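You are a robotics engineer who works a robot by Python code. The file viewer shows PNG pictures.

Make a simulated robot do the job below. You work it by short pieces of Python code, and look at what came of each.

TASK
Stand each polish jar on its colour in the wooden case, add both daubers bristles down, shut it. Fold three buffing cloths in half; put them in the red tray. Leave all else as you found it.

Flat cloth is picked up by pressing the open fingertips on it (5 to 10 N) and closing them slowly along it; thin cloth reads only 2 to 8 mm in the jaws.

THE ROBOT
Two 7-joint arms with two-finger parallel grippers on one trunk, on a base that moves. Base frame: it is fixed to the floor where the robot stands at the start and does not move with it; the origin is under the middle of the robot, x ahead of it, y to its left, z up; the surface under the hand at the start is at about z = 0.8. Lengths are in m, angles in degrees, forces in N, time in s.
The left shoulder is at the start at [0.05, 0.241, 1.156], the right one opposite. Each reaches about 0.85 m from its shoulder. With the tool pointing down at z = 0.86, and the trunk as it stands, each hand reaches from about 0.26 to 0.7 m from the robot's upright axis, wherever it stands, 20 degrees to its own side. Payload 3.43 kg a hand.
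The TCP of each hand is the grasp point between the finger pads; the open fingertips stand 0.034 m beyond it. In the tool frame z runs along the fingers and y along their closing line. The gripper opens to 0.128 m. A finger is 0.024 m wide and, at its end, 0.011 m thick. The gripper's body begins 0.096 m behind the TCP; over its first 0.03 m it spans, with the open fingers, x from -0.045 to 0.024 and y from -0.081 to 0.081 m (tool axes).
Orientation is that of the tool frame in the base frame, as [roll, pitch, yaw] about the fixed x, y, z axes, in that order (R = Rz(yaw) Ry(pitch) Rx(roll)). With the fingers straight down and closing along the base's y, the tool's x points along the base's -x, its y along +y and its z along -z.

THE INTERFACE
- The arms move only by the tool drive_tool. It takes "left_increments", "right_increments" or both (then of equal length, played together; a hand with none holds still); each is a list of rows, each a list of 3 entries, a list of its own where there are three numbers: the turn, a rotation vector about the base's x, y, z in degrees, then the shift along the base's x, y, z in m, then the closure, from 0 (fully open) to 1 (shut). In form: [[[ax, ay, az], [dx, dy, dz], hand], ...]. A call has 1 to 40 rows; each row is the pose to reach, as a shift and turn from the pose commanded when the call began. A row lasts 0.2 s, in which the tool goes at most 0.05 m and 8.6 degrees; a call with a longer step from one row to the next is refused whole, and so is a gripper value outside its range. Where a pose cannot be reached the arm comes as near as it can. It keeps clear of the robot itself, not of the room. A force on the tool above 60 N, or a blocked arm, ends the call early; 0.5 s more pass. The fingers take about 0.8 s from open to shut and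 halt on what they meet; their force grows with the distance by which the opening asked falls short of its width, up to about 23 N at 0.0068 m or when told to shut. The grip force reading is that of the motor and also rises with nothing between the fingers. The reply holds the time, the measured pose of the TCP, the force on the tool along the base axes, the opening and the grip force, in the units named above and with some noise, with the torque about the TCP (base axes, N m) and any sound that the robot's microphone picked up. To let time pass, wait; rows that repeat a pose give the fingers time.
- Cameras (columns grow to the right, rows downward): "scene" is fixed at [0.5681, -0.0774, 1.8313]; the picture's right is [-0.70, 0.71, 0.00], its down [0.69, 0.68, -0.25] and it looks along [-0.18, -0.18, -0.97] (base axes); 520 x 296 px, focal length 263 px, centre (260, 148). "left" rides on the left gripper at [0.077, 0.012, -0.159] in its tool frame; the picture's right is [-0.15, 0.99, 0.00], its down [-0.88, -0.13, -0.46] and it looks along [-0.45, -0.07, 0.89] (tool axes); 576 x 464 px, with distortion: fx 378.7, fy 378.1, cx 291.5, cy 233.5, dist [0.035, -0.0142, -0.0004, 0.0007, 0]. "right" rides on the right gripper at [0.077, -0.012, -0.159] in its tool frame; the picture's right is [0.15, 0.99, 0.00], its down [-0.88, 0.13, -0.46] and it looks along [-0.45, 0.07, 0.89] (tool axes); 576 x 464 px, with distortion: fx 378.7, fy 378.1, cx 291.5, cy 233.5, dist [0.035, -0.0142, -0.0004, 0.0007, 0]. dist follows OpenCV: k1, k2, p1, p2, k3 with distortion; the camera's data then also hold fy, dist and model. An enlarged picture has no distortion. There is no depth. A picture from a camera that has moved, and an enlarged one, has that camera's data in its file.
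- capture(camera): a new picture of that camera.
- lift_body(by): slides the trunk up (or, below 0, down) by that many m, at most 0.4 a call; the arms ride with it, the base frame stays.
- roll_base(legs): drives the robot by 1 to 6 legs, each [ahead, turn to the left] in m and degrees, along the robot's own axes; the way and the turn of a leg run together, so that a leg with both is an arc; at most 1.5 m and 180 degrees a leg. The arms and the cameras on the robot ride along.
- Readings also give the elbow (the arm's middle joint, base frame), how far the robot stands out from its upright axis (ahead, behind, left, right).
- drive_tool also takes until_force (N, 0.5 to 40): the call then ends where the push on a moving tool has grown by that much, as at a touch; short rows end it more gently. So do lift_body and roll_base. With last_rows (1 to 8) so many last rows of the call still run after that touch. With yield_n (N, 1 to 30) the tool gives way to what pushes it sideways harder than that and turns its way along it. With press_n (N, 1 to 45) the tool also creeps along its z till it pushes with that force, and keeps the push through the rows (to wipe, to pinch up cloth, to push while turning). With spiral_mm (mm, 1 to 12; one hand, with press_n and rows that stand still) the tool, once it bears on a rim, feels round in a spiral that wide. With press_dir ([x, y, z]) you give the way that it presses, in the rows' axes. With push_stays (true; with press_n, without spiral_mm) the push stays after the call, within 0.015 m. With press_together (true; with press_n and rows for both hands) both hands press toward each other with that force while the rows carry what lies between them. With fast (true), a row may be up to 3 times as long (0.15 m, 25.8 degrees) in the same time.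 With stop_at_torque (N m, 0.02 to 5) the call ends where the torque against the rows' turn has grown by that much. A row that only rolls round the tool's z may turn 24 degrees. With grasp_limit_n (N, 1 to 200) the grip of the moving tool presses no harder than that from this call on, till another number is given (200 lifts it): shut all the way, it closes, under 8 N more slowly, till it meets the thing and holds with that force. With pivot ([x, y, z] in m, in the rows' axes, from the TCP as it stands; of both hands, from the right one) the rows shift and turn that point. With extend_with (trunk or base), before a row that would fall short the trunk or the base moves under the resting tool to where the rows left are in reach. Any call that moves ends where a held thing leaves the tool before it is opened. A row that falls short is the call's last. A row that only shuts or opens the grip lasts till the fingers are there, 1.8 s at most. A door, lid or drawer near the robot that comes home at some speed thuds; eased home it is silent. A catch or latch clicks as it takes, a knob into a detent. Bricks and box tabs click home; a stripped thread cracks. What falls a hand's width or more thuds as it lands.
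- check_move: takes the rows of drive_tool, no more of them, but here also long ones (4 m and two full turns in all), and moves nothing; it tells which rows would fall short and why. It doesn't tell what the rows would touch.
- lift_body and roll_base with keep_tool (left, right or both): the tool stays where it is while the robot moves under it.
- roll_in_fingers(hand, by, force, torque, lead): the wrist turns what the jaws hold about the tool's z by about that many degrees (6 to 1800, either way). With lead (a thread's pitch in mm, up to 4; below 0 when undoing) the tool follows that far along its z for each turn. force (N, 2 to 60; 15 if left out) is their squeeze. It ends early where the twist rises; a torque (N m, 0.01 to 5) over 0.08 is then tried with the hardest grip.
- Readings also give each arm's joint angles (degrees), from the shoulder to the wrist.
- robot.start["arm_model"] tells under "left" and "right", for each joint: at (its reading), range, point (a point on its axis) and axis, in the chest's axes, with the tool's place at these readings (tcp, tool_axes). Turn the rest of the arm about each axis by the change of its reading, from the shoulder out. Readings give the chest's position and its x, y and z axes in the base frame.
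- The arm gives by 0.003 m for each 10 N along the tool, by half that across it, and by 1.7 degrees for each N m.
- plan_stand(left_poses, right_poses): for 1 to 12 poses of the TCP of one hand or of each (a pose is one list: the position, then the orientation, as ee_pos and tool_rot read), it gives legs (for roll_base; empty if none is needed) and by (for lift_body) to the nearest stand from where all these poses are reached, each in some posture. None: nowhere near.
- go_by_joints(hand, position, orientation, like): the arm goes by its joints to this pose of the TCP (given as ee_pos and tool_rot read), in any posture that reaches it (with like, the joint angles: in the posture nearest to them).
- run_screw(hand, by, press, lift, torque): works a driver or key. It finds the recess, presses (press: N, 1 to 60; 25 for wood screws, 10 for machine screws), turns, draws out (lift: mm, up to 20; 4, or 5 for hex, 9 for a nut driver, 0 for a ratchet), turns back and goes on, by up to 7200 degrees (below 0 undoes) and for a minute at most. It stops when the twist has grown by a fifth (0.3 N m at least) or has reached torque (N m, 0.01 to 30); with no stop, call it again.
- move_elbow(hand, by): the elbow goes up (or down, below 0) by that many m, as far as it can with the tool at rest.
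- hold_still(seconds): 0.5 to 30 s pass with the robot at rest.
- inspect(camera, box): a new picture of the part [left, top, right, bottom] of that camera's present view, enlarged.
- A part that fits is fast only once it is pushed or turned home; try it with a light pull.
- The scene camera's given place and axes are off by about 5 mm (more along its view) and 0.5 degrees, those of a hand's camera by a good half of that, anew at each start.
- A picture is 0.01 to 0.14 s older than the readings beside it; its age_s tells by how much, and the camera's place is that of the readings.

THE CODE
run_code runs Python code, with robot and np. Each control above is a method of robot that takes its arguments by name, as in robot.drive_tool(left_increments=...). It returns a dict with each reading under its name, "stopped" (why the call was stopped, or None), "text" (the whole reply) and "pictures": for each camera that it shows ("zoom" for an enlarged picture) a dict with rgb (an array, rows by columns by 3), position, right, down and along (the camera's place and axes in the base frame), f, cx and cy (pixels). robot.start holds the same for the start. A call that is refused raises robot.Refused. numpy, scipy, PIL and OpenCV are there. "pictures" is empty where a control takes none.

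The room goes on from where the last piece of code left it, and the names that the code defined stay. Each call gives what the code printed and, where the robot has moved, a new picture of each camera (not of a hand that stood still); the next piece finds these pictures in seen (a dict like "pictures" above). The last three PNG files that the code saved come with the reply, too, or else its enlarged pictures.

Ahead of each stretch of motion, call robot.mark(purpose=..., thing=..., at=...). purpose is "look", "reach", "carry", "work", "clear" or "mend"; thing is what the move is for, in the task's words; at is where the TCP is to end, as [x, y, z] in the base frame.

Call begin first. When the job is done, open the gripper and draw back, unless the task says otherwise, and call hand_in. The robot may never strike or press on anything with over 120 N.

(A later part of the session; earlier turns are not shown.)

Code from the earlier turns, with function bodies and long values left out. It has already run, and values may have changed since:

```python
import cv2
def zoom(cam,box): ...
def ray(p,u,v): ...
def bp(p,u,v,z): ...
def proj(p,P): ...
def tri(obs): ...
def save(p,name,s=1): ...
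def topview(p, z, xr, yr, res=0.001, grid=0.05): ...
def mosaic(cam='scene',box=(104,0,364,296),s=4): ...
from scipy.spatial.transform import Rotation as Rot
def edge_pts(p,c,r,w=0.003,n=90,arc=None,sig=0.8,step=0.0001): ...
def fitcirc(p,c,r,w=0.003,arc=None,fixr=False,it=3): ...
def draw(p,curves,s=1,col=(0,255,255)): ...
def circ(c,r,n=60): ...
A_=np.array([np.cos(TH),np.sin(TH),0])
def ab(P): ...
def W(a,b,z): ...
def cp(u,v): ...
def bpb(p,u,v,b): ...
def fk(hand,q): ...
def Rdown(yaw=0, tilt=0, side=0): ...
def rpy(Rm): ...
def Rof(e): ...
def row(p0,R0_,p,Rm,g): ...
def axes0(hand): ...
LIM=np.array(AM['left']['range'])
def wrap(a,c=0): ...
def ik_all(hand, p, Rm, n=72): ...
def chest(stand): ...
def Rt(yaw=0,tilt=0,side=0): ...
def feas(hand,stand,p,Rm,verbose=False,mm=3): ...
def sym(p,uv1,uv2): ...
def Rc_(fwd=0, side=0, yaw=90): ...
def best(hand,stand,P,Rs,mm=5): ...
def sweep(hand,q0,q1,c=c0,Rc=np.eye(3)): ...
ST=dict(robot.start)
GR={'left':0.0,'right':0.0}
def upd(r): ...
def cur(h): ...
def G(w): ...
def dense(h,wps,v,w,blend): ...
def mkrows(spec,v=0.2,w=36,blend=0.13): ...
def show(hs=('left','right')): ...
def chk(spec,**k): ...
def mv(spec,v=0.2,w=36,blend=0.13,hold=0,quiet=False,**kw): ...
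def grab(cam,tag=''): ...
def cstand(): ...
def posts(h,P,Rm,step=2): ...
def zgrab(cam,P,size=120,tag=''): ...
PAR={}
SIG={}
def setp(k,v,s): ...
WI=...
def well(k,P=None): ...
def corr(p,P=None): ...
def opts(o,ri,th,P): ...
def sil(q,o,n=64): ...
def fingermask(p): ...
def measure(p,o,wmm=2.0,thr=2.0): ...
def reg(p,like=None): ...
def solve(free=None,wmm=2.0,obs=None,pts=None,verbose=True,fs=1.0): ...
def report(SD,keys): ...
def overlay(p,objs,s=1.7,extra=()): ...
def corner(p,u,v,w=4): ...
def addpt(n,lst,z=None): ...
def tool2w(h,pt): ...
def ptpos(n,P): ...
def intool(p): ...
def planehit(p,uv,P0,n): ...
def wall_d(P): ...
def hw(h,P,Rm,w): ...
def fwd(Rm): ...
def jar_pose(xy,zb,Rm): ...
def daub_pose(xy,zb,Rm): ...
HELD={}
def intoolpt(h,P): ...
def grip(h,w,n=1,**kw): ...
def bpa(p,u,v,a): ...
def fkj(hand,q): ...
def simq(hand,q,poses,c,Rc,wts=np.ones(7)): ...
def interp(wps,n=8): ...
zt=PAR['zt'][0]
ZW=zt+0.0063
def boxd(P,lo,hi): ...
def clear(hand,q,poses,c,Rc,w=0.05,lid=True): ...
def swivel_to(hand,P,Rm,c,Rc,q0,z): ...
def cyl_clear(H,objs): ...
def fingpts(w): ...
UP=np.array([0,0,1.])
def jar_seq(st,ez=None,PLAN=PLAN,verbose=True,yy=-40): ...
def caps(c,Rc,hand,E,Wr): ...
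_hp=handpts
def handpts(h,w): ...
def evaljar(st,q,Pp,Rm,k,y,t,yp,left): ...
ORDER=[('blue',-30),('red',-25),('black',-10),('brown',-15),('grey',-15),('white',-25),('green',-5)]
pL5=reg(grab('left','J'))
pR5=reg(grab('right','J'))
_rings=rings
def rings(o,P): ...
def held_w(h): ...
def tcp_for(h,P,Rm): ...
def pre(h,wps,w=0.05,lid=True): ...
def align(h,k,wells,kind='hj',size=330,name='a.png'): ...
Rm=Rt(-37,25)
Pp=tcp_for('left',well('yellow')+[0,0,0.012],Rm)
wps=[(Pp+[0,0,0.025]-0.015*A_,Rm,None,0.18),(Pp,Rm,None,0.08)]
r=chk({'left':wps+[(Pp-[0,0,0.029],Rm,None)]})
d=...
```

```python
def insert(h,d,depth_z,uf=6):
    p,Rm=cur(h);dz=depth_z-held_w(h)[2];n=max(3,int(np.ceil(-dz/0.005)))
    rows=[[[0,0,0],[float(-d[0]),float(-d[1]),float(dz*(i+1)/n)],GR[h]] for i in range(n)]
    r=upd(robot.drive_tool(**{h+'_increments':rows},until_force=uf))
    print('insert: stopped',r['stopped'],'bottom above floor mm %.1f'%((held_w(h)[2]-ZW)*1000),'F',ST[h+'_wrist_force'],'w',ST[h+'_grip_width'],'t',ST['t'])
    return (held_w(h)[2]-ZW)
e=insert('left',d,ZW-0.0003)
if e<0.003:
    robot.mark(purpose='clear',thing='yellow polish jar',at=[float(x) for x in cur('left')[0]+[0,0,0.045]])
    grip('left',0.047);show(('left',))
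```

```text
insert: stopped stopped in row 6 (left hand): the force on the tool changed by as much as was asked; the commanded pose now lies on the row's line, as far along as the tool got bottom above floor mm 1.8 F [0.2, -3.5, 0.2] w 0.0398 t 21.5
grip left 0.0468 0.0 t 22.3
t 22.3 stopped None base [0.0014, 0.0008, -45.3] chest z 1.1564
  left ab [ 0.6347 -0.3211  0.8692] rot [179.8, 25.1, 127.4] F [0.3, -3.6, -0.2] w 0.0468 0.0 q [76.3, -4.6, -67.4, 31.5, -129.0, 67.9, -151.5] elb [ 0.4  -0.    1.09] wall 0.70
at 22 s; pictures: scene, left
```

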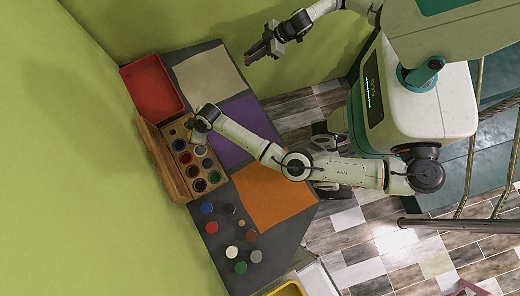

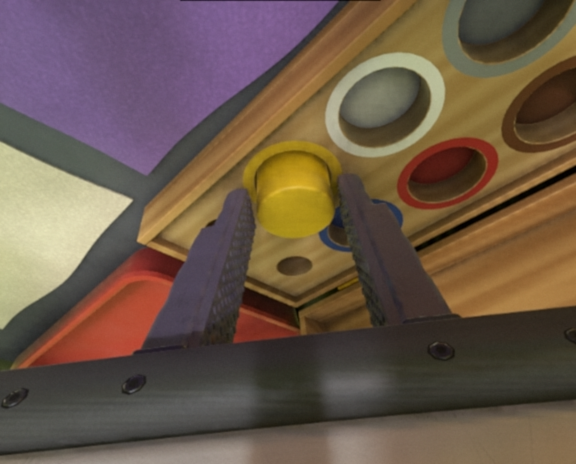

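```python
def jar_pose(xy,zb,Rm):
    t=np.arccos(-Rm[2,2]);return np.array([xy[0],xy[1],zb+0.025+0.012*np.sin(t)])+0.005*np.tan(t)*fwd(Rm)-0.034*Rm[:,2]
def seat(h,k,kind='hj',wells=()):
    z=reg(zgrab(h,well(k)+[0,0,0.01],200,'seat'))
    setp(kind,well(k)[:2],0.001);setp('hz',ZW+0.001,0.003)
    ob=[(z,kind)]+[(z,'w_'+x) for x in wells]
    for w in(2.5,1.2): solve(free=[kind,'hz',z['vid']],obs=ob,pts=[],wmm=w,verbose=False)
    print('seat',k,'off mm',(ab([*(PAR[kind]-well(k)[:2]),0])[:2]*1000).round(1),'bottom-zt mm %.1f'%((PAR['hz'][0]-zt)*1000));im=overlay(z,[kind],1.3)
    PAR.pop(kind);PAR.pop('hz');return im
save(seat('left','yellow'),'a.png')
def scenecheck(o):
    z=zgrab('scene',np.array([*PAR[o],0.83]),60,'sc');old=PAR[o].copy();SIG[o]=(old.copy(),np.array([0.01,0.01]))
    solve(free=[o],obs=[(z,o)],pts=[],wmm=2.5,verbose=False);m=measure(z,o,1.5,3.0)
    res=((proj(corr(z),opts(o,m['ri'],m['th'],PAR))-m['uv'])*m['nn']).sum(1)/m['ppm'];good=int((np.abs(res)<0.5).sum())
    d=np.linalg.norm(PAR[o]-old);PAR[o]=old;print('scene check',o,'shift mm %.1f'%(d*1000),'good',good);return d<0.0015 and good>25,z
LEFT=['blue','red','black','brown','grey','white','green']
def options(k,yp,ys=range(-40,65,10),ts=(45,)):
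    c,Rc=cstand();q=np.array(ST['left_joint angles']);Pp,Rm=cur('left')
    objs=[(*PAR['j_'+j],zt+0.041,0.0205) for j in LEFT if j!=k]+[(*PAR['d_1'],zt+0.045,0.012)]
    for t in ts:
      for y in ys:
        Rk=Rt(y,t);Pk=jar_pose(PAR['j_'+k],zt,Rk);R2=Rt(yp,t);P2=jar_pose(well(k),ZW,R2)
        o,m=clear('left',q,interp([(Pp,Rm),(Pp+0.045*UP,Rm),(Pk+0.05*UP,Rk),(Pk,Rk),(Pk+0.065*UP,Rk),(P2+0.06*UP,R2),(P2,R2)],3),c,Rc)
        print(y,t,{a:m[a] for a in('shelf','lid','back','lim','err')},'nb %.3f'%cyl_clear(Pk+fingpts(0.053)@Rk.T,objs),o[8][0].round(0),ab(o[8][1]).round(2),o[-1][0].round(0))
print(scenecheck('j_blue')[0]);options('blue',-30,range(-30,45,10))
```

```text
seat yellow off mm [0.2 0.8] bottom-zt mm 7.2
scene check j_blue shift mm 0.4 good 50
True
-30 45 {'shelf': 0.023, 'lid': 0.002, 'back': 0.04, 'lim': 14.043, 'err': 0.0} nb 0.003 [  54.   52.  -64.   94. -143.   54. -132.] [0.43 0.3  1.04] [  70.    2.  -70.   43. -150.   54. -131.]
-20 45 {'shelf': 0.028, 'lid': 0.005, 'back': 0.045, 'lim': 13.833, 'err': 0.0} nb 0.005 [  56.   49.  -66.   94. -150.   63. -119.] [0.43 0.28 1.04] [  70.    2.  -71.   43. -149.   53. -131.]
-10 45 {'shelf': 0.029, 'lid': 0.008, 'back': 0.05, 'lim': 9.534, 'err': 0.0} nb 0.010 [  58.   44.  -69.   93. -154.   71. -108.] [0.44 0.26 1.04] [  70.    3.  -72.   43. -148.   53. -130.]
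0 45 {'shelf': 0.028, 'lid': 0.011, 'back': 0.054, 'lim': 7.333, 'err': 0.0} nb 0.012 [  61.   39.  -71.   89. -157.   80.  -99.] [0.45 0.23 1.04] [  71.    3.  -73.   43. -147.   53. -130.]
10 45 {'shelf': 0.028, 'lid': 0.012, 'back': 0.05, 'lim': 6.537, 'err': 0.0} nb 0.011 [  63.   33.  -72.   83. -157.   87.  -92.] [0.45 0.2  1.04] [  71.    3.  -74.   43. -147.   53. -130.]
20 45 {'shelf': 0.043, 'lid': 0.012, 'back': 0.045, 'lim': 6.619, 'err': 0.0} nb 0.013 [  65.   27.  -73.   75. -157.   92.  -86.] [0.45 0.16 1.04] [  72.    3.  -75.   43. -146.   52. -129.]
30 45 {'shelf': 0.067, 'lid': 0.01, 'back': 0.04, 'lim': 7.167, 'err': 0.0} nb 0.014 [  67.   21.  -74.   65. -157.   96.  -80.] [0.45 0.13 1.05] [  72.    3.  -76.   43. -145.   52. -129.]
40 45 {'shelf': 0.1, 'lid': 0.006, 'back': 0.036, 'lim': 8.001, 'err': 0.0} nb 0.015 [  69.   14.  -74.   52. -156.   98.  -76.] [0.44 0.09 1.05] [  72.    3.  -77.   43. -145.   52. -129.]
at 22 s; pictures: a.png
```

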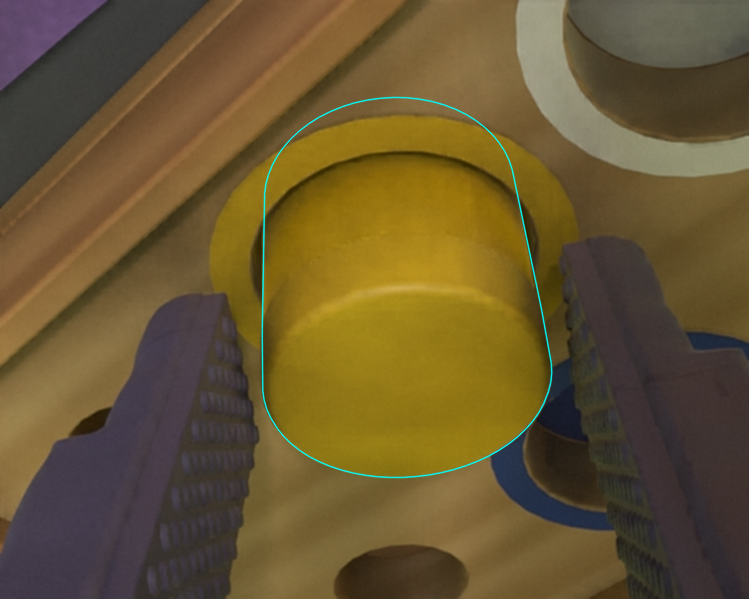

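```python
ZW=zt+0.007
PLACED=['yellow'];DLEFT=['d_1'];DPL=[]
def rowposes(h,rows):
    p,Rm=cur(h);return [(p+np.array(r_[1]),Rot.from_rotvec(r_[0],degrees=True).as_matrix()@Rm,r_[2]) for r_ in rows]
def safe(h,wps,skip=(),held=None,lid=True,**k):
    rows=mkrows({h:wps},**k)[h+'_increments'];L=rowposes(h,rows);c,Rc=cstand()
    poses=interp([cur(h)]+[(a,b) for a,b,_ in L],2)
    o,m=clear(h,ST[h+'_joint angles'],poses,c,Rc,0.05,lid)
    objs=[(*PAR['j_'+j],zt+0.041,0.0205) for j in LEFT if j not in skip]+[(*PAR[j],zt+0.045,0.012) for j in DLEFT if j not in skip]+[(*well(j)[:2],ZW+0.041,0.0215) for j in PLACED if j not in skip]+[(*well(j)[:2],ZW+0.045,0.013) for j in DPL if j not in skip]
    nb=9;ws=np.repeat([0.128*(1-g) for _,_,g in L],2)
    for (P,Rm),w in zip(poses,ws):
        X=P+fingpts(w+(0.005 if held else 0))@Rm.T
        if held:
            cb=P+Rm@HELD[h];X=np.vstack([X,circ(cb,held,16)])
        nb=min(nb,cyl_clear(X,objs))
    m['nb']=round(float(nb),3);print('sim',m,o[-1][0].round(0),'rows',len(rows))
    return m['nb']>0.002 and m['shelf']>0.008 and m['lid']>0.006 and m['err']<0.002 and m['side']>0.01 and m['back']>0.01
def fetch(k,y,t=45,w=0.053):
    ok,z=scenecheck('j_'+k)
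    if not ok: save(overlay(z,['j_'+k],2),'a.png');return False
    p,Rm=cur('left');Rk=Rt(y,t);Pk=jar_pose(PAR['j_'+k],zt,Rk)
    wps=[(p+0.04*UP-0.012*fwd(Rm),None,None,0.12),(Pk+0.05*UP-0.03*fwd(Rk),Rk,G(w),0.22),(Pk,Rk,None,0.09)]
    if not safe('left',wps,skip=(k,)): return False
    robot.mark(purpose='reach',thing=k+' polish jar',at=[float(x) for x in Pk])
    r=mv({'left':wps})
    if r['stopped']: return False
    o='j_'+k;z=zgrab('left',np.array([*PAR[o],zt+0.022]),190,'at');old=PAR[o].copy();SIG[o]=(old.copy(),np.array([0.003,0.003]))
    for w_ in(2.5,1.2): solve(free=[o],obs=[(z,o)],pts=[],wmm=w_,verbose=False)
    m=measure(z,o,1.5,1.5);res=((proj(corr(z),opts(o,m['ri'],m['th'],PAR))-m['uv'])*m['nn']).sum(1)/m['ppm'];good=int((np.abs(res)<0.4).sum())
    HELD['left']=intoolpt('left',[*PAR[o],zt]);print('at jar: shift mm',(ab([*(PAR[o]-old),0])[:2]*1000).round(1),'good',good,'in tool',HELD['left'].round(4))
    save(overlay(z,[o],1.0),'b.png')
    return good>28 and abs(HELD['left'][1])<0.003
def carry(k,yp,wells,t=45):
    grip('left',0.0355)
    if not 0.037<ST['left_grip_width']<0.043: print('bad grip');return None
    HELD['left'][1]=0
    p,Rm=cur('left');R2=Rt(yp,t);Pp=tcp_for('left',well(k)+[0,0,0.01],R2)
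    back=0.02 if WI[k][0]==1 else 0.0
    wps=[(p+0.072*UP-(0.012*A_ if p@A_>0.67 else 0),None,None,0.13),(Pp+0.04*UP-back*A_,R2,None,0.22),(Pp,R2,None,0.08)]
    if not safe('left',wps,skip=(k,),held=0.02): return None
    robot.mark(purpose='carry',thing=k+' polish jar',at=[float(x) for x in Pp-0.026*UP])
    r=mv({'left':wps})
    if r['stopped']: return None
    return align('left',k,wells)
def put(k,d):
    e=insert('left',d,ZW-0.0003)
    if e>0.003: return False
    robot.mark(purpose='clear',thing=k+' polish jar',at=[float(x) for x in cur('left')[0]+[0,0,0.04]])
    grip('left',0.047);LEFT.remove(k);PLACED.append(k);save(seat('left',k),'c.png');return True
if fetch('blue',15): d=carry('blue',-27,['red','white','d_back','d_front','blue'])
```

```text
scene check j_blue shift mm 0.4 good 50
sim {'shelf': 0.039, 'lid': 0.017, 'back': 0.048, 'side': 0.373, 'table': 0.175, 'lim': 6.294, 'err': 0.0, 'nb': 0.002} [  64.   30.  -73.   79. -158.   90.  -89.] rows 15
at 22 s; pictures: 144_zoom.png
```

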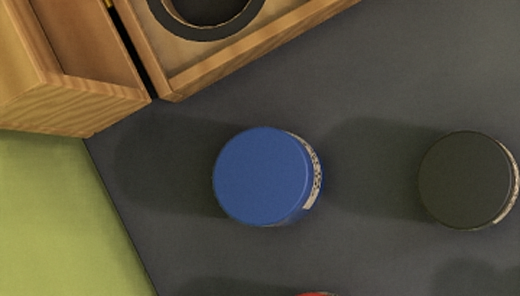

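```python
import inspect as _i
def safe(h,wps,skip=(),held=None,lid=True,**k):
    rows=mkrows({h:wps},**k)[h+'_increments'];L=rowposes(h,rows);c,Rc=cstand()
    poses=interp([cur(h)]+[(a,b) for a,b,_ in L],2)
    o,m=clear(h,ST[h+'_joint angles'],poses,c,Rc,0.05,lid)
    objs=[(*PAR['j_'+j],zt+0.041,0.0205) for j in LEFT if j not in skip]+[(*PAR[j],zt+0.045,0.012) for j in DLEFT if j not in skip]+[(*well(j)[:2],ZW+0.041,0.0205) for j in PLACED if j not in skip]+[(*well(j)[:2],ZW+0.045,0.012) for j in DPL if j not in skip]
    nb=[];ws=np.repeat([0.128*(1-g) for _,_,g in L],2)
    for (P,Rm),w in zip(poses,ws):
        X=P+fingpts(w+(0.005 if held else 0))@Rm.T
        if held:
            cb=P+Rm@HELD[h];X=np.vstack([X,circ(cb,held,16)])
        nb.append(cyl_clear(X,objs))
    m['nb']=(round(float(min(nb[:6])),3),round(float(min(nb[6:])),3));print('sim',m,o[-1][0].round(0),'rows',len(rows))
    return m['nb'][0]>=0.001 and m['nb'][1]>=0.003 and m['shelf']>0.008 and m['lid']>0.006 and m['err']<0.002 and m['side']>0.01 and m['back']>0.01
if fetch('blue',15): d=carry('blue',-27,['red','white','d_back','d_front','blue'])
```

```text
scene check j_blue shift mm 0.3 good 50
sim {'shelf': 0.039, 'lid': 0.017, 'back': 0.048, 'side': 0.373, 'table': 0.175, 'lim': 6.294, 'err': 0.0, 'nb': (0.003, 0.012)} [  64.   30.  -73.   79. -158.   90.  -89.] rows 15
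t 25.8 stopped None base [0.0014, 0.0008, -45.3] chest z 1.1568
  left ab [ 0.7046 -0.0606  0.8597] rot [-180.0, 45.0, 179.2] F [-3.0, -0.6, 1.3] w 0.0527 0.0 q [72.4, 31.8, -86.5, 79.5, -148.8, 86.1, -82.0] elb [0.46 0.18 1.08] wall 0.89
  >> ["left joints allow a turn about the tool's z of: [100.0, -260.0]"]
at jar: shift mm [0.5 0. ] good 63 in tool [ 0.0271 -0.0005  0.0548]
grip left 0.04 9.4 t 26.3
sim {'shelf': 0.025, 'lid': 0.014, 'back': 0.048, 'side': 0.384, 'table': 0.181, 'lim': 15.387, 'err': 0.0, 'nb': (0.018, 0.015)} [  78.    3.  -85.   44. -138.   55. -122.] rows 14
t 29.5 stopped None base [0.0014, 0.0008, -45.3] chest z 1.1567
  left ab [ 0.6898 -0.3204  0.8924] rot [179.9, 45.0, 137.1] F [-3.3, -1.7, -1.6] w 0.0398 13.4 q [78.2, 3.2, -85.8, 44.3, -137.9, 54.5, -122.2] elb [0.43 0.03 1.09] wall 0.73
  >> ["left joints allow a turn about the tool's z of: [50.0, -310.0]"]
al/w_red:55,0.07 al/w_white:26,0.09 al/w_d_back:64,0.06 al/w_d_front:34,0.05 al/w_blue:52,0.15 al/hj:69,0.16
view shift mm [-0.67  0.07 -0.17] [-0.2   0.03 -0.11] held-well a,b mm [-0.99 -0.91] told [-0.83 -0.61  9.57]
at 30 s; pictures: scene, left, b.png, a.png
```

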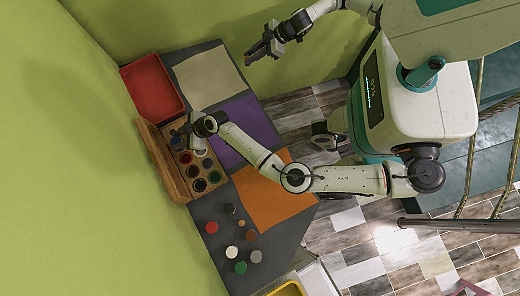

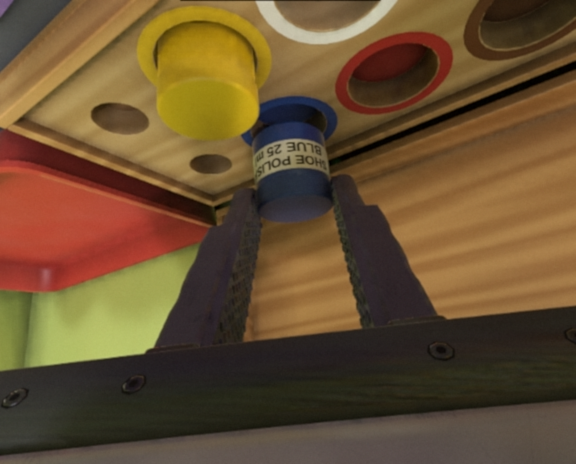

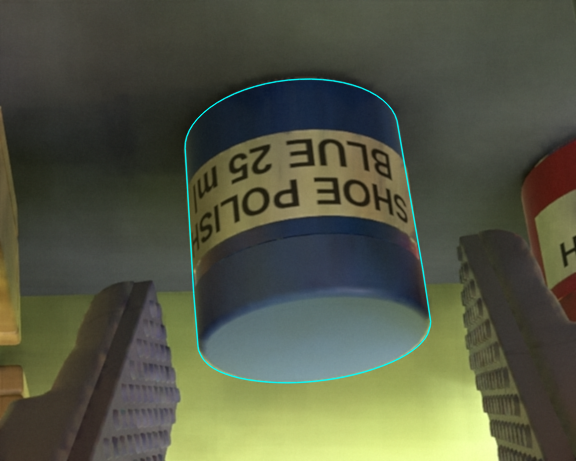

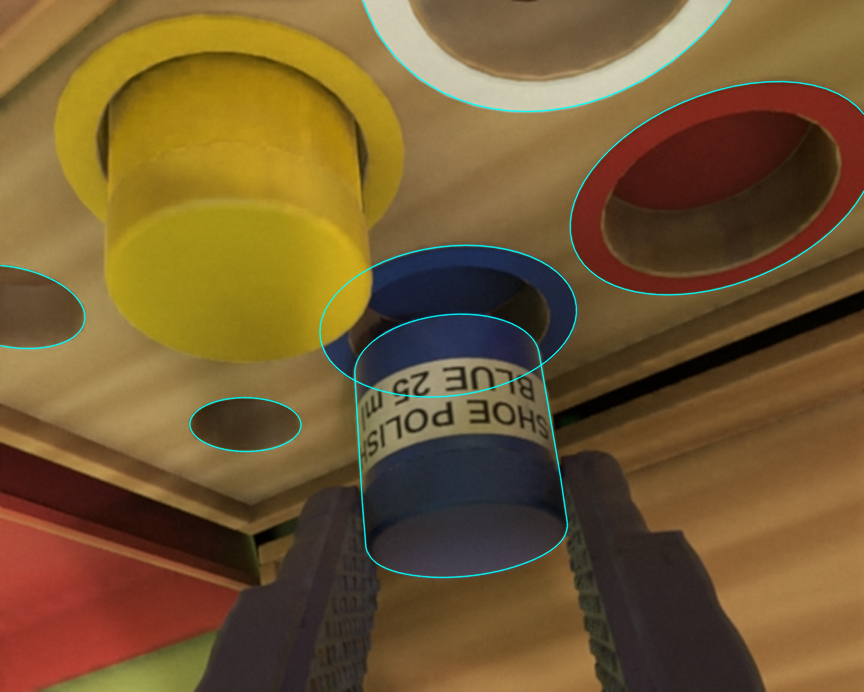

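```python
put('blue',d)
SOFT=15.
def simq(hand,q,poses,c,Rc):
    q=np.array(q,float);out=[]
    for (Pw,Rw) in poses:
        p=Rc.T@(Pw-c);Rm=Rc.T@Rw
        for it in range(40):
            t,Rq,P,Jm=fkj(hand,q);e=np.concatenate([p-t,cv2.Rodrigues(Rm@Rq.T)[0].ravel()])
            vio=np.maximum(q-(LIM[:,1]-SOFT),0)+np.minimum(q-(LIM[:,0]+SOFT),0)
            n=np.linalg.svd(Jm)[2][-1];act=(vio!=0);den=(n[act]**2).sum()+0.02
            dn=-n*np.clip((n@vio)/den*0.7,-3,3) if it<8 else 0*n
            if np.abs(e).max()<2e-4 and np.abs(dn).max()<0.1: break
            k=min(1,0.02/max(np.linalg.norm(e[:3]),1e-9),0.08/max(np.linalg.norm(e[3:]),1e-9))
            w_=np.ones(7)
            for _ in range(2):
                dq=np.degrees(w_*(Jm.T@np.linalg.solve((Jm*w_)@Jm.T+1e-5*np.eye(6),e*k)))
                bad=((q+dq>LIM[:,1]-1)&(dq>0))|((q+dq<LIM[:,0]+1)&(dq<0))
                if not bad.any(): break
                w_[bad]=1e-4
            q=np.clip(q+dq+dn,LIM[:,0],LIM[:,1])
        t,Rq,P,Jm=fkj(hand,q)
        out.append((q.copy(),Rc@P[3]+c,Rc@P[4]+c,np.linalg.norm(p-t)))
    return out
c,Rc=cstand()
o=simq('left',[66.7,0.8,-61.8,83.9,-143.6,104.5,-112.9],interp([(W(0.4606,-0.2919,0.9349),Rof([179.8,25.1,138.3])),(W(0.62,-0.3221,0.92),Rt(-37,25)),(W(0.6344,-0.3221,0.8965),Rt(-37,25))]),c,Rc);print(o[-1][0].round(1),[78.4,-4.1,-66.4,33.4,-128.7,71.1,-151.2])
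o=simq('left',[76.3,-4.6,-67.4,31.5,-129.0,67.9,-151.5],interp([(W(0.6347,-0.3211,0.8692),Rt(-37,25)),(W(0.625,-0.314,0.909),Rt(-37,25)),(W(0.675,-0.068,0.91),Rt(15,45)),(W(0.7046,-0.0606,0.8597),Rt(15,45))]),c,Rc);print(o[-1][0].round(1),[72.4,31.8,-86.5,79.5,-148.8,86.1,-82.0])
options('red',-20,range(0,65,10),(35,45))
```

```text
insert: stopped None bottom above floor mm 0.9 F [-1.8, -1.9, -0.2] w 0.0398 t 31.1
grip left 0.0468 0.0 t 31.8
seat blue off mm [1.  1.2] bottom-zt mm 7.3
[  77.    -4.7  -61.    33.3 -133.5   72.2 -152.6] [78.4, -4.1, -66.4, 33.4, -128.7, 71.1, -151.2]
[  72.1   31.7  -86.    79.4 -149.    86.3  -82.2] [72.4, 31.8, -86.5, 79.5, -148.8, 86.1, -82.0]
0 35 {'shelf': 0.011, 'lid': 0.007, 'back': 0.043, 'lim': 25.777, 'err': 0.0} nb 0.040 [  73.   51.  -84.   88. -134.   71. -105.] [0.45 0.28 1.1 ] [  78.    8.  -84.   47. -130.   63. -123.]
10 35 {'shelf': 0.013, 'lid': 0.009, 'back': 0.037, 'lim': 25.777, 'err': 0.0} nb 0.045 [  73.   46.  -84.   85. -136.   78.  -96.] [0.46 0.26 1.09] [  78.    8.  -84.   47. -131.   63. -123.]
20 35 {'shelf': 0.013, 'lid': 0.005, 'back': 0.032, 'lim': 24.733, 'err': 0.0} nb 0.047 [  74.   41.  -83.   79. -137.   84.  -88.] [0.46 0.23 1.09] [  78.    8.  -83.   47. -131.   63. -124.]
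30 35 {'shelf': 0.016, 'lid': 0.0, 'back': 0.027, 'lim': 19.631, 'err': 0.0} nb 0.042 [  74.   36.  -82.   72. -137.   89.  -82.] [0.47 0.2  1.09] [  77.    8.  -83.   47. -131.   63. -124.]
40 35 {'shelf': 0.028, 'lid': 0.0, 'back': 0.023, 'lim': 15.543, 'err': 0.0} nb 0.038 [  74.   30.  -81.   64. -137.   93.  -77.] [0.47 0.17 1.09] [  77.    8.  -83.   47. -132.   63. -124.]
50 35 {'shelf': 0.048, 'lid': 0.0, 'back': 0.021, 'lim': 14.795, 'err': 0.0} nb 0.032 [  76.   24.  -82.   53. -134.   95.  -72.] [0.46 0.14 1.09] [  79.    8.  -88.   47. -127.   62. -122.]
60 35 {'shelf': 0.081, 'lid': 0.0, 'back': 0.012, 'lim': 14.366, 'err': 0.0} nb 0.027 [  78.   17.  -85.   38. -131.   95.  -69.] [0.46 0.1  1.1 ] [  81.    8.  -92.   47. -124.   60. -121.]
0 45 {'shelf': 0.017, 'lid': 0.008, 'back': 0.043, 'lim': 15.16, 'err': 0.0} nb 0.035 [  71.   52.  -88.   95. -149.   70.  -93.] [0.45 0.29 1.09] [  75.   13.  -88.   59. -144.   61. -109.]
10 45 {'shelf': 0.016, 'lid': 0.009, 'back': 0.037, 'lim': 15.353, 'err': 0.0} nb 0.040 [  72.   47.  -88.   90. -149.   79.  -86.] [0.46 0.26 1.09] [  75.   13.  -88.   59. -144.   61. -109.]
20 45 {'shelf': 0.017, 'lid': 0.004, 'back': 0.032, 'lim': 16.36, 'err': 0.0} nb 0.043 [  72.   41.  -87.   84. -148.   86.  -80.] [0.46 0.23 1.08] [  75.   13.  -88.   59. -144.   61. -109.]
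30 45 {'shelf': 0.018, 'lid': 0.0, 'back': 0.027, 'lim': 17.445, 'err': 0.0} nb 0.037 [  73.   34.  -86.   76. -146.   92.  -75.] [0.46 0.2  1.08] [  76.   13.  -88.   59. -144.   61. -109.]
40 45 {'shelf': 0.033, 'lid': 0.0, 'back': 0.023, 'lim': 14.854, 'err': 0.0} nb 0.033 [  74.   28.  -87.   65. -144.   95.  -71.] [0.46 0.16 1.08] [  78.   13.  -93.   59. -141.   59. -107.]
50 45 {'shelf': 0.063, 'lid': 0.0, 'back': 0.02, 'lim': 13.984, 'err': 0.0} nb 0.026 [  78.   21.  -93.   52. -136.   96.  -66.] [0.46 0.12 1.09] [  82.   12. -101.   59. -136.   57. -103.]
60 45 {'shelf': 0.099, 'lid': 0.0, 'back': 0.019, 'lim': 13.432, 'err': 0.0} nb 0.021 [  78.   11.  -93.   32. -133.   95.  -66.] [0.44 0.07 1.09] [  84.   12. -105.   59. -133.   55. -101.]
at 32 s; pictures: scene, left, c.png
```

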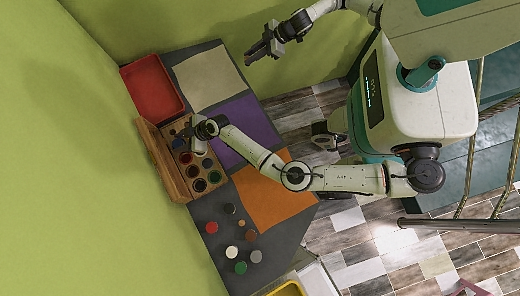

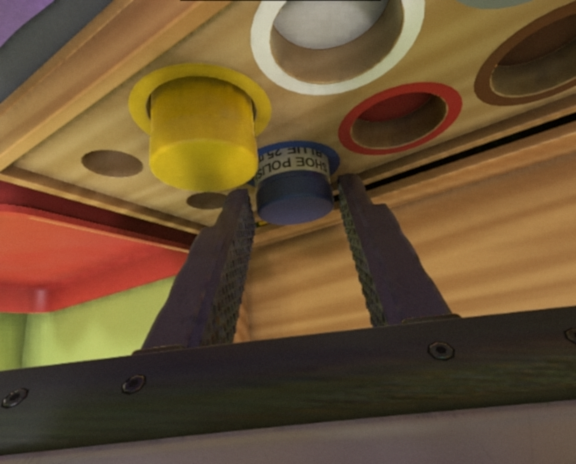

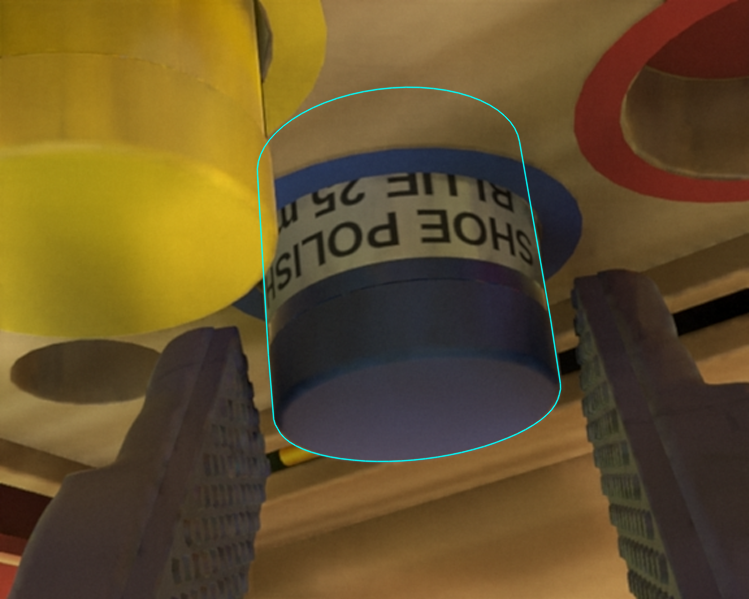

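```python
def cycle(k,y,yp,wells,t=45,w=0.053):
    if not fetch(k,y,t,w): return False
    d=carry(k,yp,wells,t)
    if d is None: return False
    told=held_w('left')-well(k);told[2]=0;d=d-0.6*told
    if np.linalg.norm(d)>0.003: print('large offset',d);return False
    return put(k,d)
ok=cycle('red',5,-15,['red','white','brown','grey'])
if ok:
    for k,yp in(('black',-5),('brown',-10),('grey',-15),('white',-20),('green',0)):
        print(k);options(k,yp,range(-40,65,20),(45,))
```

```text
scene check j_red shift mm 0.1 good 55
sim {'shelf': 0.017, 'lid': 0.014, 'back': 0.04, 'side': 0.387, 'table': 0.176, 'lim': 15.113, 'err': 0.0, 'nb': (0.002, 0.026)} [  71.   49.  -88.   93. -149.   75.  -90.] rows 14
t 35.1 stopped None base [0.0014, 0.0008, -45.3] chest z 1.1562
  left ab [0.7167 0.0127 0.8599] rot [-179.9, 45.0, 169.1] F [-2.9, -1.7, 0.2] w 0.0538 0.1 q [70.9, 49.6, -86.8, 93.1, -149.1, 74.7, -90.2] elb [0.45 0.28 1.09] wall 0.98
  >> ["left joints allow a turn about the tool's z of: [110.0, -280.0]"]
at jar: shift mm [-0.3  0.2] good 63 in tool [0.0274 0.0006 0.0549]
grip left 0.0398 13.4 t 36.0
sim {'shelf': 0.015, 'lid': 0.02, 'back': 0.042, 'side': 0.427, 'table': 0.182, 'lim': 15.382, 'err': 0.0, 'nb': (0.038, 0.017)} [  78.   11.  -87.   58. -144.   67. -107.] rows 14
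t 39.3 stopped None base [0.0014, 0.0008, -45.3] chest z 1.1562
  left ab [ 0.6897 -0.2625  0.8926] rot [-180.0, 44.8, 149.5] F [-3.4, -2.5, 0.0] w 0.0398 13.4 q [78.1, 10.4, -87.2, 57.6, -143.1, 66.7, -106.2] elb [0.44 0.07 1.09] wall 0.77
  >> ["left joints allow a turn about the tool's z of: [70.0, -290.0]"]
al/w_red:54,0.08 al/w_white:50,0.05 al/w_brown:53,0.06 al/w_grey:28,0.02 al/hj:72,0.10
view shift mm [-0.77  0.17 -0.29] [-0.07  0.    0.04] held-well a,b mm [ 0.31 -0.23] told [0.13 0.3  9.51]
insert: stopped None bottom above floor mm 1.0 F [-2.2, -2.1, 1.9] w 0.0398 t 40.8
grip left 0.0468 0.1 t 41.8
seat red off mm [0.6 0.3] bottom-zt mm 7.5
black
-40 45 {'shelf': 0.019, 'lid': 0.02, 'back': 0.063, 'lim': 16.193, 'err': 0.0} nb 0.014 [  70.   71.  -92.  112. -141.   40. -125.] [0.4  0.38 1.11] [  75.   28.  -89.   80. -148.   75.  -93.]
-20 45 {'shelf': 0.018, 'lid': 0.02, 'back': 0.063, 'lim': 12.386, 'err': 0.0} nb 0.005 [  88.   60. -113.  115. -152.   59.  -90.] [0.44 0.33 1.14] [  87.   26. -108.   80. -138.   68.  -83.]
0 45 {'shelf': 0.014, 'lid': 0.02, 'back': 0.063, 'lim': 14.944, 'err': 0.0} nb 0.009 [  80.   50. -103.  110. -149.   80.  -76.] [0.46 0.27 1.12] [  81.   28.  -99.   80. -142.   72.  -88.]
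20 45 {'shelf': 0.012, 'lid': 0.02, 'back': 0.063, 'lim': 14.732, 'err': 0.0} nb 0.016 [  77.   39.  -97.   99. -144.   96.  -65.] [0.47 0.22 1.1 ] [  81.   28.  -99.   80. -142.   72.  -88.]
40 45 {'shelf': 0.037, 'lid': 0.02, 'back': 0.063, 'lim': 8.972, 'err': 0.0} nb 0.017 [  88.   26. -111.   82. -124.   97.  -49.] [0.47 0.14 1.14] [  92.   25. -117.   80. -133.   65.  -79.]
60 45 {'shelf': 0.08, 'lid': 0.02, 'back': 0.063, 'lim': 5.642, 'err': 0.0} nb 0.026 [  91.   14. -120.   60. -105.   97.  -42.] [0.46 0.08 1.15] [  99.   21. -128.   80. -127.   59.  -74.]
brown
-40 45 {'shelf': 0.0, 'lid': 0.02, 'back': 0.063, 'lim': 17.354, 'err': 0.0} nb 0.004 [  70.   92.  -97.  118. -133.   26. -139.] [0.32 0.45 1.15] [  75.   19.  -89.   69. -147.   70.  -98.]
-20 45 {'shelf': 0.004, 'lid': 0.02, 'back': 0.063, 'lim': 9.07, 'err': 0.0} nb 0.004 [  48.   85.  -74.  125. -155.   50. -104.] [0.35 0.43 1.13] [  73.   19.  -85.   69. -149.   71. -100.]
0 45 {'shelf': 0.024, 'lid': 0.02, 'back': 0.063, 'lim': 9.707, 'err': 0.0} nb 0.004 [ 102.   70. -132.  125. -154.   69.  -71.] [0.41 0.37 1.17] [  92.   16. -118.   69. -129.   59.  -84.]
20 45 {'shelf': 0.018, 'lid': 0.02, 'back': 0.063, 'lim': 14.944, 'err': 0.0} nb 0.000 [  74.   61.  -98.  118. -149.   93.  -66.] [0.43 0.33 1.11] [  79.   19.  -94.   69. -143.   68.  -95.]
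40 45 {'shelf': 0.015, 'lid': 0.02, 'back': 0.063, 'lim': 10.598, 'err': 0.0} nb 0.000 [  91.   48. -116.  106. -130.   97.  -45.] [0.46 0.26 1.15] [  90.   16. -115.   69. -131.   60.  -86.]
60 45 {'shelf': 0.014, 'lid': 0.02, 'back': 0.063, 'lim': 4.676, 'err': 0.0} nb 0.009 [  96.   36. -123.   90. -111.   97.  -34.] [0.47 0.2  1.17] [  95.   14. -124.   69. -125.   56.  -82.]
grey
-40 45 {'shelf': -0.006, 'lid': 0.02, 'back': 0.063, 'lim': 0.0, 'err': 0.138} nb 0.012 [   9.  103.  -46.  110. -112.    7. -155.] [0.32 0.45 1.21] [ -66.  147.   48.  102. -132.   59.  -68.]
-20 45 {'shelf': 0.0, 'lid': 0.02, 'back': 0.063, 'lim': 14.358, 'err': 0.0} nb 0.013 [  76.   96. -103.  120. -150.   36. -112.] [0.31 0.46 1.15] [  78.   24.  -95.   86. -147.   74.  -91.]
0 45 {'shelf': 0.0, 'lid': 0.02, 'back': 0.063, 'lim': 7.966, 'err': 0.0} nb 0.004 [  67.   86.  -94.  124. -156.   61.  -88.] [0.35 0.43 1.14] [  75.   24.  -91.   86. -149.   76.  -93.]
20 45 {'shelf': 0.0, 'lid': 0.02, 'back': 0.063, 'lim': 14.357, 'err': 0.0} nb 0.005 [  85.   73. -111.  120. -150.   81.  -68.] [0.4  0.39 1.14] [  85.   23. -105.   86. -142.   71.  -85.]
40 45 {'shelf': 0.019, 'lid': 0.02, 'back': 0.063, 'lim': 13.945, 'err': 0.0} nb 0.015 [  82.   62. -105.  110. -139.   96.  -55.] [0.43 0.33 1.13] [  86.   22. -108.   86. -140.   69.  -83.]
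60 45 {'shelf': 0.014, 'lid': 0.02, 'back': 0.063, 'lim': 7.964, 'err': 0.0} nb 0.007 [  94.   49. -120.   95. -120.   97.  -40.] [0.46 0.27 1.16] [  96.   18. -121.   86. -133.   63.  -75.]
white
-40 45 {'shelf': -0.048, 'lid': 0.014, 'back': 0.048, 'lim': 0.728, 'err': 0.0} nb 0.003 [ 107.   82. -133.   98. -103.   19. -166.] [0.37 0.42 1.16] [  92.   11. -117.   74. -131.   59.  -84.]
-20 45 {'shelf': -0.011, 'lid': 0.018, 'back': 0.056, 'lim': 16.134, 'err': 0.0} nb 0.000 [  69.   81.  -91.  107. -142.   40. -117.] [0.37 0.41 1.13] [  75.   15.  -90.   74. -148.   70.  -99.]
0 45 {'shelf': 0.015, 'lid': 0.02, 'back': 0.063, 'lim': 14.441, 'err': 0.0} nb 0.001 [  74.   72.  -96.  108. -150.   62.  -92.] [0.4  0.38 1.12] [  78.   15.  -95.   74. -145.   69.  -96.]
20 45 {'shelf': 0.021, 'lid': 0.02, 'back': 0.056, 'lim': 15.507, 'err': 0.0} nb 0.001 [  70.   61.  -88.  102. -148.   82.  -79.] [0.43 0.33 1.1 ] [  75.   15.  -90.   74. -148.   70.  -99.]
40 45 {'shelf': 0.013, 'lid': 0.02, 'back': 0.048, 'lim': 14.718, 'err': 0.0} nb 0.005 [  73.   49.  -89.   89. -143.   95.  -67.] [0.45 0.27 1.09] [  79.   15.  -96.   74. -144.   68.  -96.]
60 45 {'shelf': 0.012, 'lid': 0.018, 'back': 0.043, 'lim': 11.854, 'err': 0.0} nb 0.017 [  85.   37. -106.   70. -124.   97.  -53.] [0.47 0.2  1.13] [  89.   12. -113.   74. -134.   61.  -87.]
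green
-40 45 {'shelf': -0.048, 'lid': 0.02, 'back': 0.05, 'lim': 0.0, 'err': 0.818} nb 0.005 [ -66.   90.   44.  101. -100.   21. -172.] [0.33 0.45 1.15] [ -66.  147.   48.  103. -127.   69.  -59.]
-20 45 {'shelf': -0.038, 'lid': 0.02, 'back': 0.059, 'lim': 14.961, 'err': 0.0} nb 0.001 [  69.   89.  -94.  106. -137.   32. -124.] [0.34 0.44 1.15] [  74.   26.  -91.   90. -149.   88.  -81.]
0 45 {'shelf': 0.0, 'lid': 0.02, 'back': 0.063, 'lim': 14.548, 'err': 0.0} nb 0.002 [  69.   82.  -91.  110. -149.   55.  -96.] [0.37 0.42 1.13] [  74.   26.  -91.   90. -149.   88.  -81.]
20 45 {'shelf': 0.0, 'lid': 0.02, 'back': 0.059, 'lim': 14.915, 'err': 0.0} nb 0.000 [  69.   71.  -89.  106. -149.   76.  -81.] [0.4  0.38 1.11] [  74.   26.  -91.   90. -149.   88.  -81.]
40 45 {'shelf': 0.014, 'lid': 0.02, 'back': 0.05, 'lim': 14.947, 'err': 0.0} nb 0.000 [  69.   59.  -86.   95. -145.   93.  -69.] [0.43 0.33 1.1 ] [  74.   26.  -91.   90. -149.   88.  -81.]
60 45 {'shelf': 0.001, 'lid': 0.019, 'back': 0.046, 'lim': 13.203, 'err': 0.0} nb 0.000 [  84.   47. -105.   78. -128.   96.  -54.] [0.46 0.26 1.13] [  89.   24. -111.   90. -136.   79.  -70.]
at 42 s; pictures: scene, left, b.png, a.png, c.png
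```

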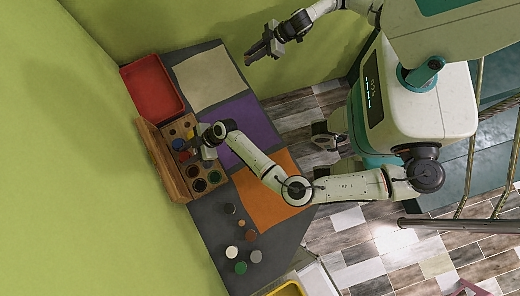

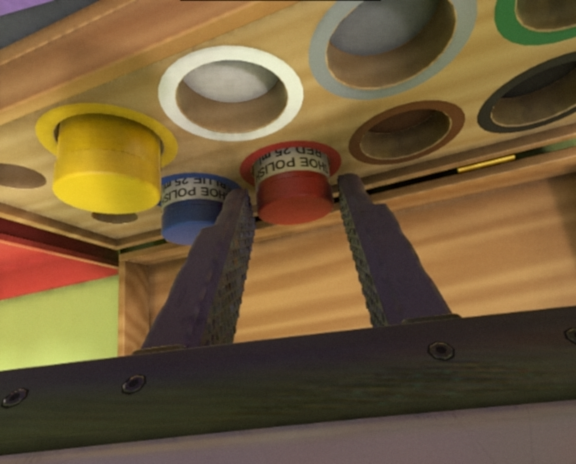

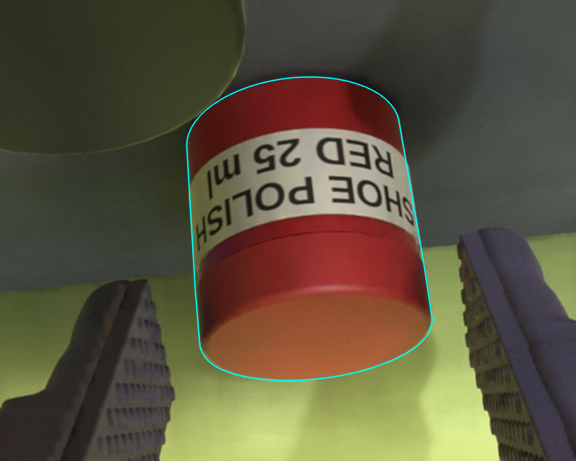

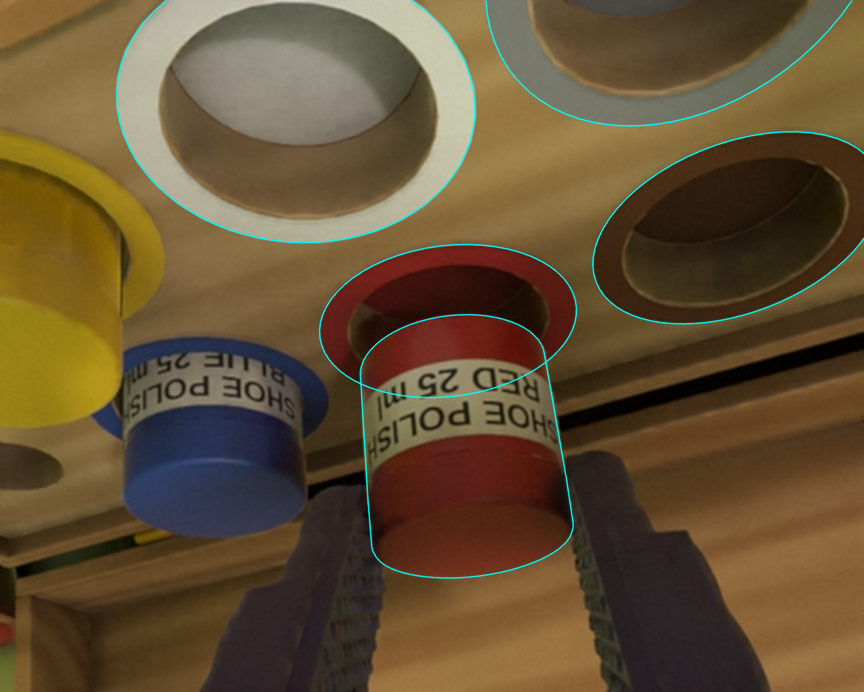

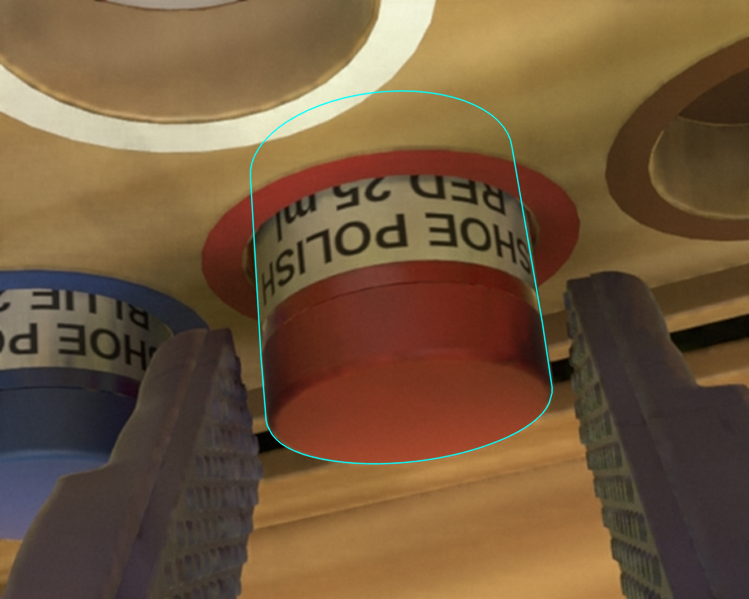

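```python
ok=cycle('black',10,-8,['black','brown','green','grey'])
if ok: options('grey',-15,range(25,55,5),(45,52))
```

```text
scene check j_black shift mm 0.2 good 35
sim {'shelf': 0.018, 'lid': 0.021, 'back': 0.064, 'side': 0.429, 'table': 0.176, 'lim': 14.955, 'err': 0.0, 'nb': (0.002, 0.012)} [  74.   45.  -93.  105. -149.   91.  -73.] rows 13
t 44.8 stopped None base [0.0014, 0.0008, -45.3] chest z 1.1567
  left ab [ 0.6301 -0.0158  0.8591] rot [-180.0, 44.9, 174.1] F [-2.5, -1.8, 1.0] w 0.0518 0.2 q [69.2, 44.6, -87.9, 105.5, -151.6, 92.2, -76.3] elb [0.45 0.25 1.07] wall 0.96
  >> ["left joints allow a turn about the tool's z of: [120.0, -260.0]"]
at jar: shift mm [0.3 0.4] good 58 in tool [0.0263 0.0004 0.0547]
grip left 0.0398 13.8 t 45.7
sim {'shelf': 0.014, 'lid': 0.025, 'back': 0.068, 'side': 0.532, 'table': 0.181, 'lim': 14.952, 'err': 0.0, 'nb': (0.019, 0.047)} [  79.   31.  -91.   84. -144.   74.  -95.] rows 11
t 48.3 stopped None base [0.0014, 0.0008, -45.3] chest z 1.1567
  left ab [ 0.6889 -0.1432  0.8924] rot [179.8, 44.9, 156.3] F [-1.8, -2.9, -0.9] w 0.0398 13.4 q [75.9, 30.4, -86.6, 83.3, -146.4, 75.9, -97.3] elb [0.47 0.17 1.09] wall 0.88
  >> ["left joints allow a turn about the tool's z of: [100.0, -280.0]"]
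al/w_black:55,0.07 al/w_brown:64,0.03 al/w_green:47,0.04 al/w_grey:32,0.03 al/hj:69,0.09
view shift mm [-0.5   0.32 -0.84] [-0.01 -0.02 -0.  ] held-well a,b mm [ 0.1  -0.55] told [ 0.51 -0.06 10.17]
insert: stopped None bottom above floor mm 1.0 F [-1.8, -2.8, 3.5] w 0.0398 t 49.9
grip left 0.0466 0.1 t 51.1
seat black off mm [-0.   0.6] bottom-zt mm 7.7
25 45 {'shelf': 0.005, 'lid': 0.024, 'back': 0.067, 'lim': 14.834, 'err': 0.0} nb 0.006 [  73.   71.  -97.  118. -149.   88.  -68.] [0.4  0.38 1.12] [  78.   24.  -95.   86. -147.   74.  -90.]
30 45 {'shelf': 0.014, 'lid': 0.024, 'back': 0.067, 'lim': 14.937, 'err': 0.0} nb 0.008 [  66.   68.  -87.  115. -149.   93.  -67.] [0.41 0.37 1.1 ] [  75.   24.  -91.   86. -149.   76.  -93.]
35 45 {'shelf': 0.013, 'lid': 0.024, 'back': 0.067, 'lim': 14.738, 'err': 0.0} nb 0.011 [  72.   65.  -94.  113. -145.   95.  -62.] [0.42 0.35 1.11] [  81.   23.  -99.   86. -145.   73.  -88.]
40 45 {'shelf': 0.019, 'lid': 0.024, 'back': 0.067, 'lim': 13.53, 'err': 0.0} nb 0.015 [  81.   62. -103.  110. -140.   96.  -56.] [0.43 0.33 1.13] [  86.   22. -108.   86. -140.   69.  -83.]
45 45 {'shelf': 0.018, 'lid': 0.024, 'back': 0.067, 'lim': 12.824, 'err': 0.0} nb 0.015 [  86.   59. -109.  106. -135.   97.  -51.] [0.44 0.32 1.14] [  90.   21. -113.   86. -138.   67.  -80.]
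50 45 {'shelf': 0.018, 'lid': 0.024, 'back': 0.067, 'lim': 11.767, 'err': 0.0} nb 0.012 [  90.   55. -114.  103. -130.   97.  -46.] [0.45 0.3  1.15] [  92.   20. -116.   86. -136.   65.  -78.]
25 52 {'shelf': 0.013, 'lid': 0.024, 'back': 0.067, 'lim': 12.806, 'err': 0.0} nb 0.004 [  99.   63. -133.  119. -151.   86.  -51.] [0.43 0.34 1.17] [  92.   19. -121.   89. -145.   68.  -69.]
30 52 {'shelf': 0.021, 'lid': 0.024, 'back': 0.067, 'lim': 14.777, 'err': 0.0} nb 0.007 [  91.   62. -123.  116. -149.   91.  -51.] [0.43 0.34 1.15] [  88.   21. -115.   89. -148.   70.  -73.]
35 52 {'shelf': 0.02, 'lid': 0.024, 'back': 0.067, 'lim': 13.024, 'err': 0.0} nb 0.011 [  81.   61. -109.  113. -149.   97.  -53.] [0.43 0.33 1.12] [  87.   21. -113.   89. -149.   70.  -74.]
40 52 {'shelf': 0.019, 'lid': 0.024, 'back': 0.067, 'lim': 11.512, 'err': 0.0} nb 0.012 [  89.   57. -118.  110. -142.   97.  -47.] [0.45 0.31 1.14] [  91.   19. -119.   89. -146.   68.  -70.]
45 52 {'shelf': 0.018, 'lid': 0.024, 'back': 0.067, 'lim': 9.657, 'err': 0.0} nb 0.014 [  93.   52. -123.  106. -135.   97.  -42.] [0.46 0.29 1.16] [  94.   18. -123.   89. -144.   67.  -67.]
50 52 {'shelf': 0.018, 'lid': 0.024, 'back': 0.067, 'lim': 8.206, 'err': 0.0} nb 0.012 [  95.   49. -126.  102. -129.   97.  -39.] [0.46 0.27 1.16] [  95.   17. -125.   89. -143.   65.  -66.]
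at 51 s; pictures: scene, left, b.png, a.png, c.png
```

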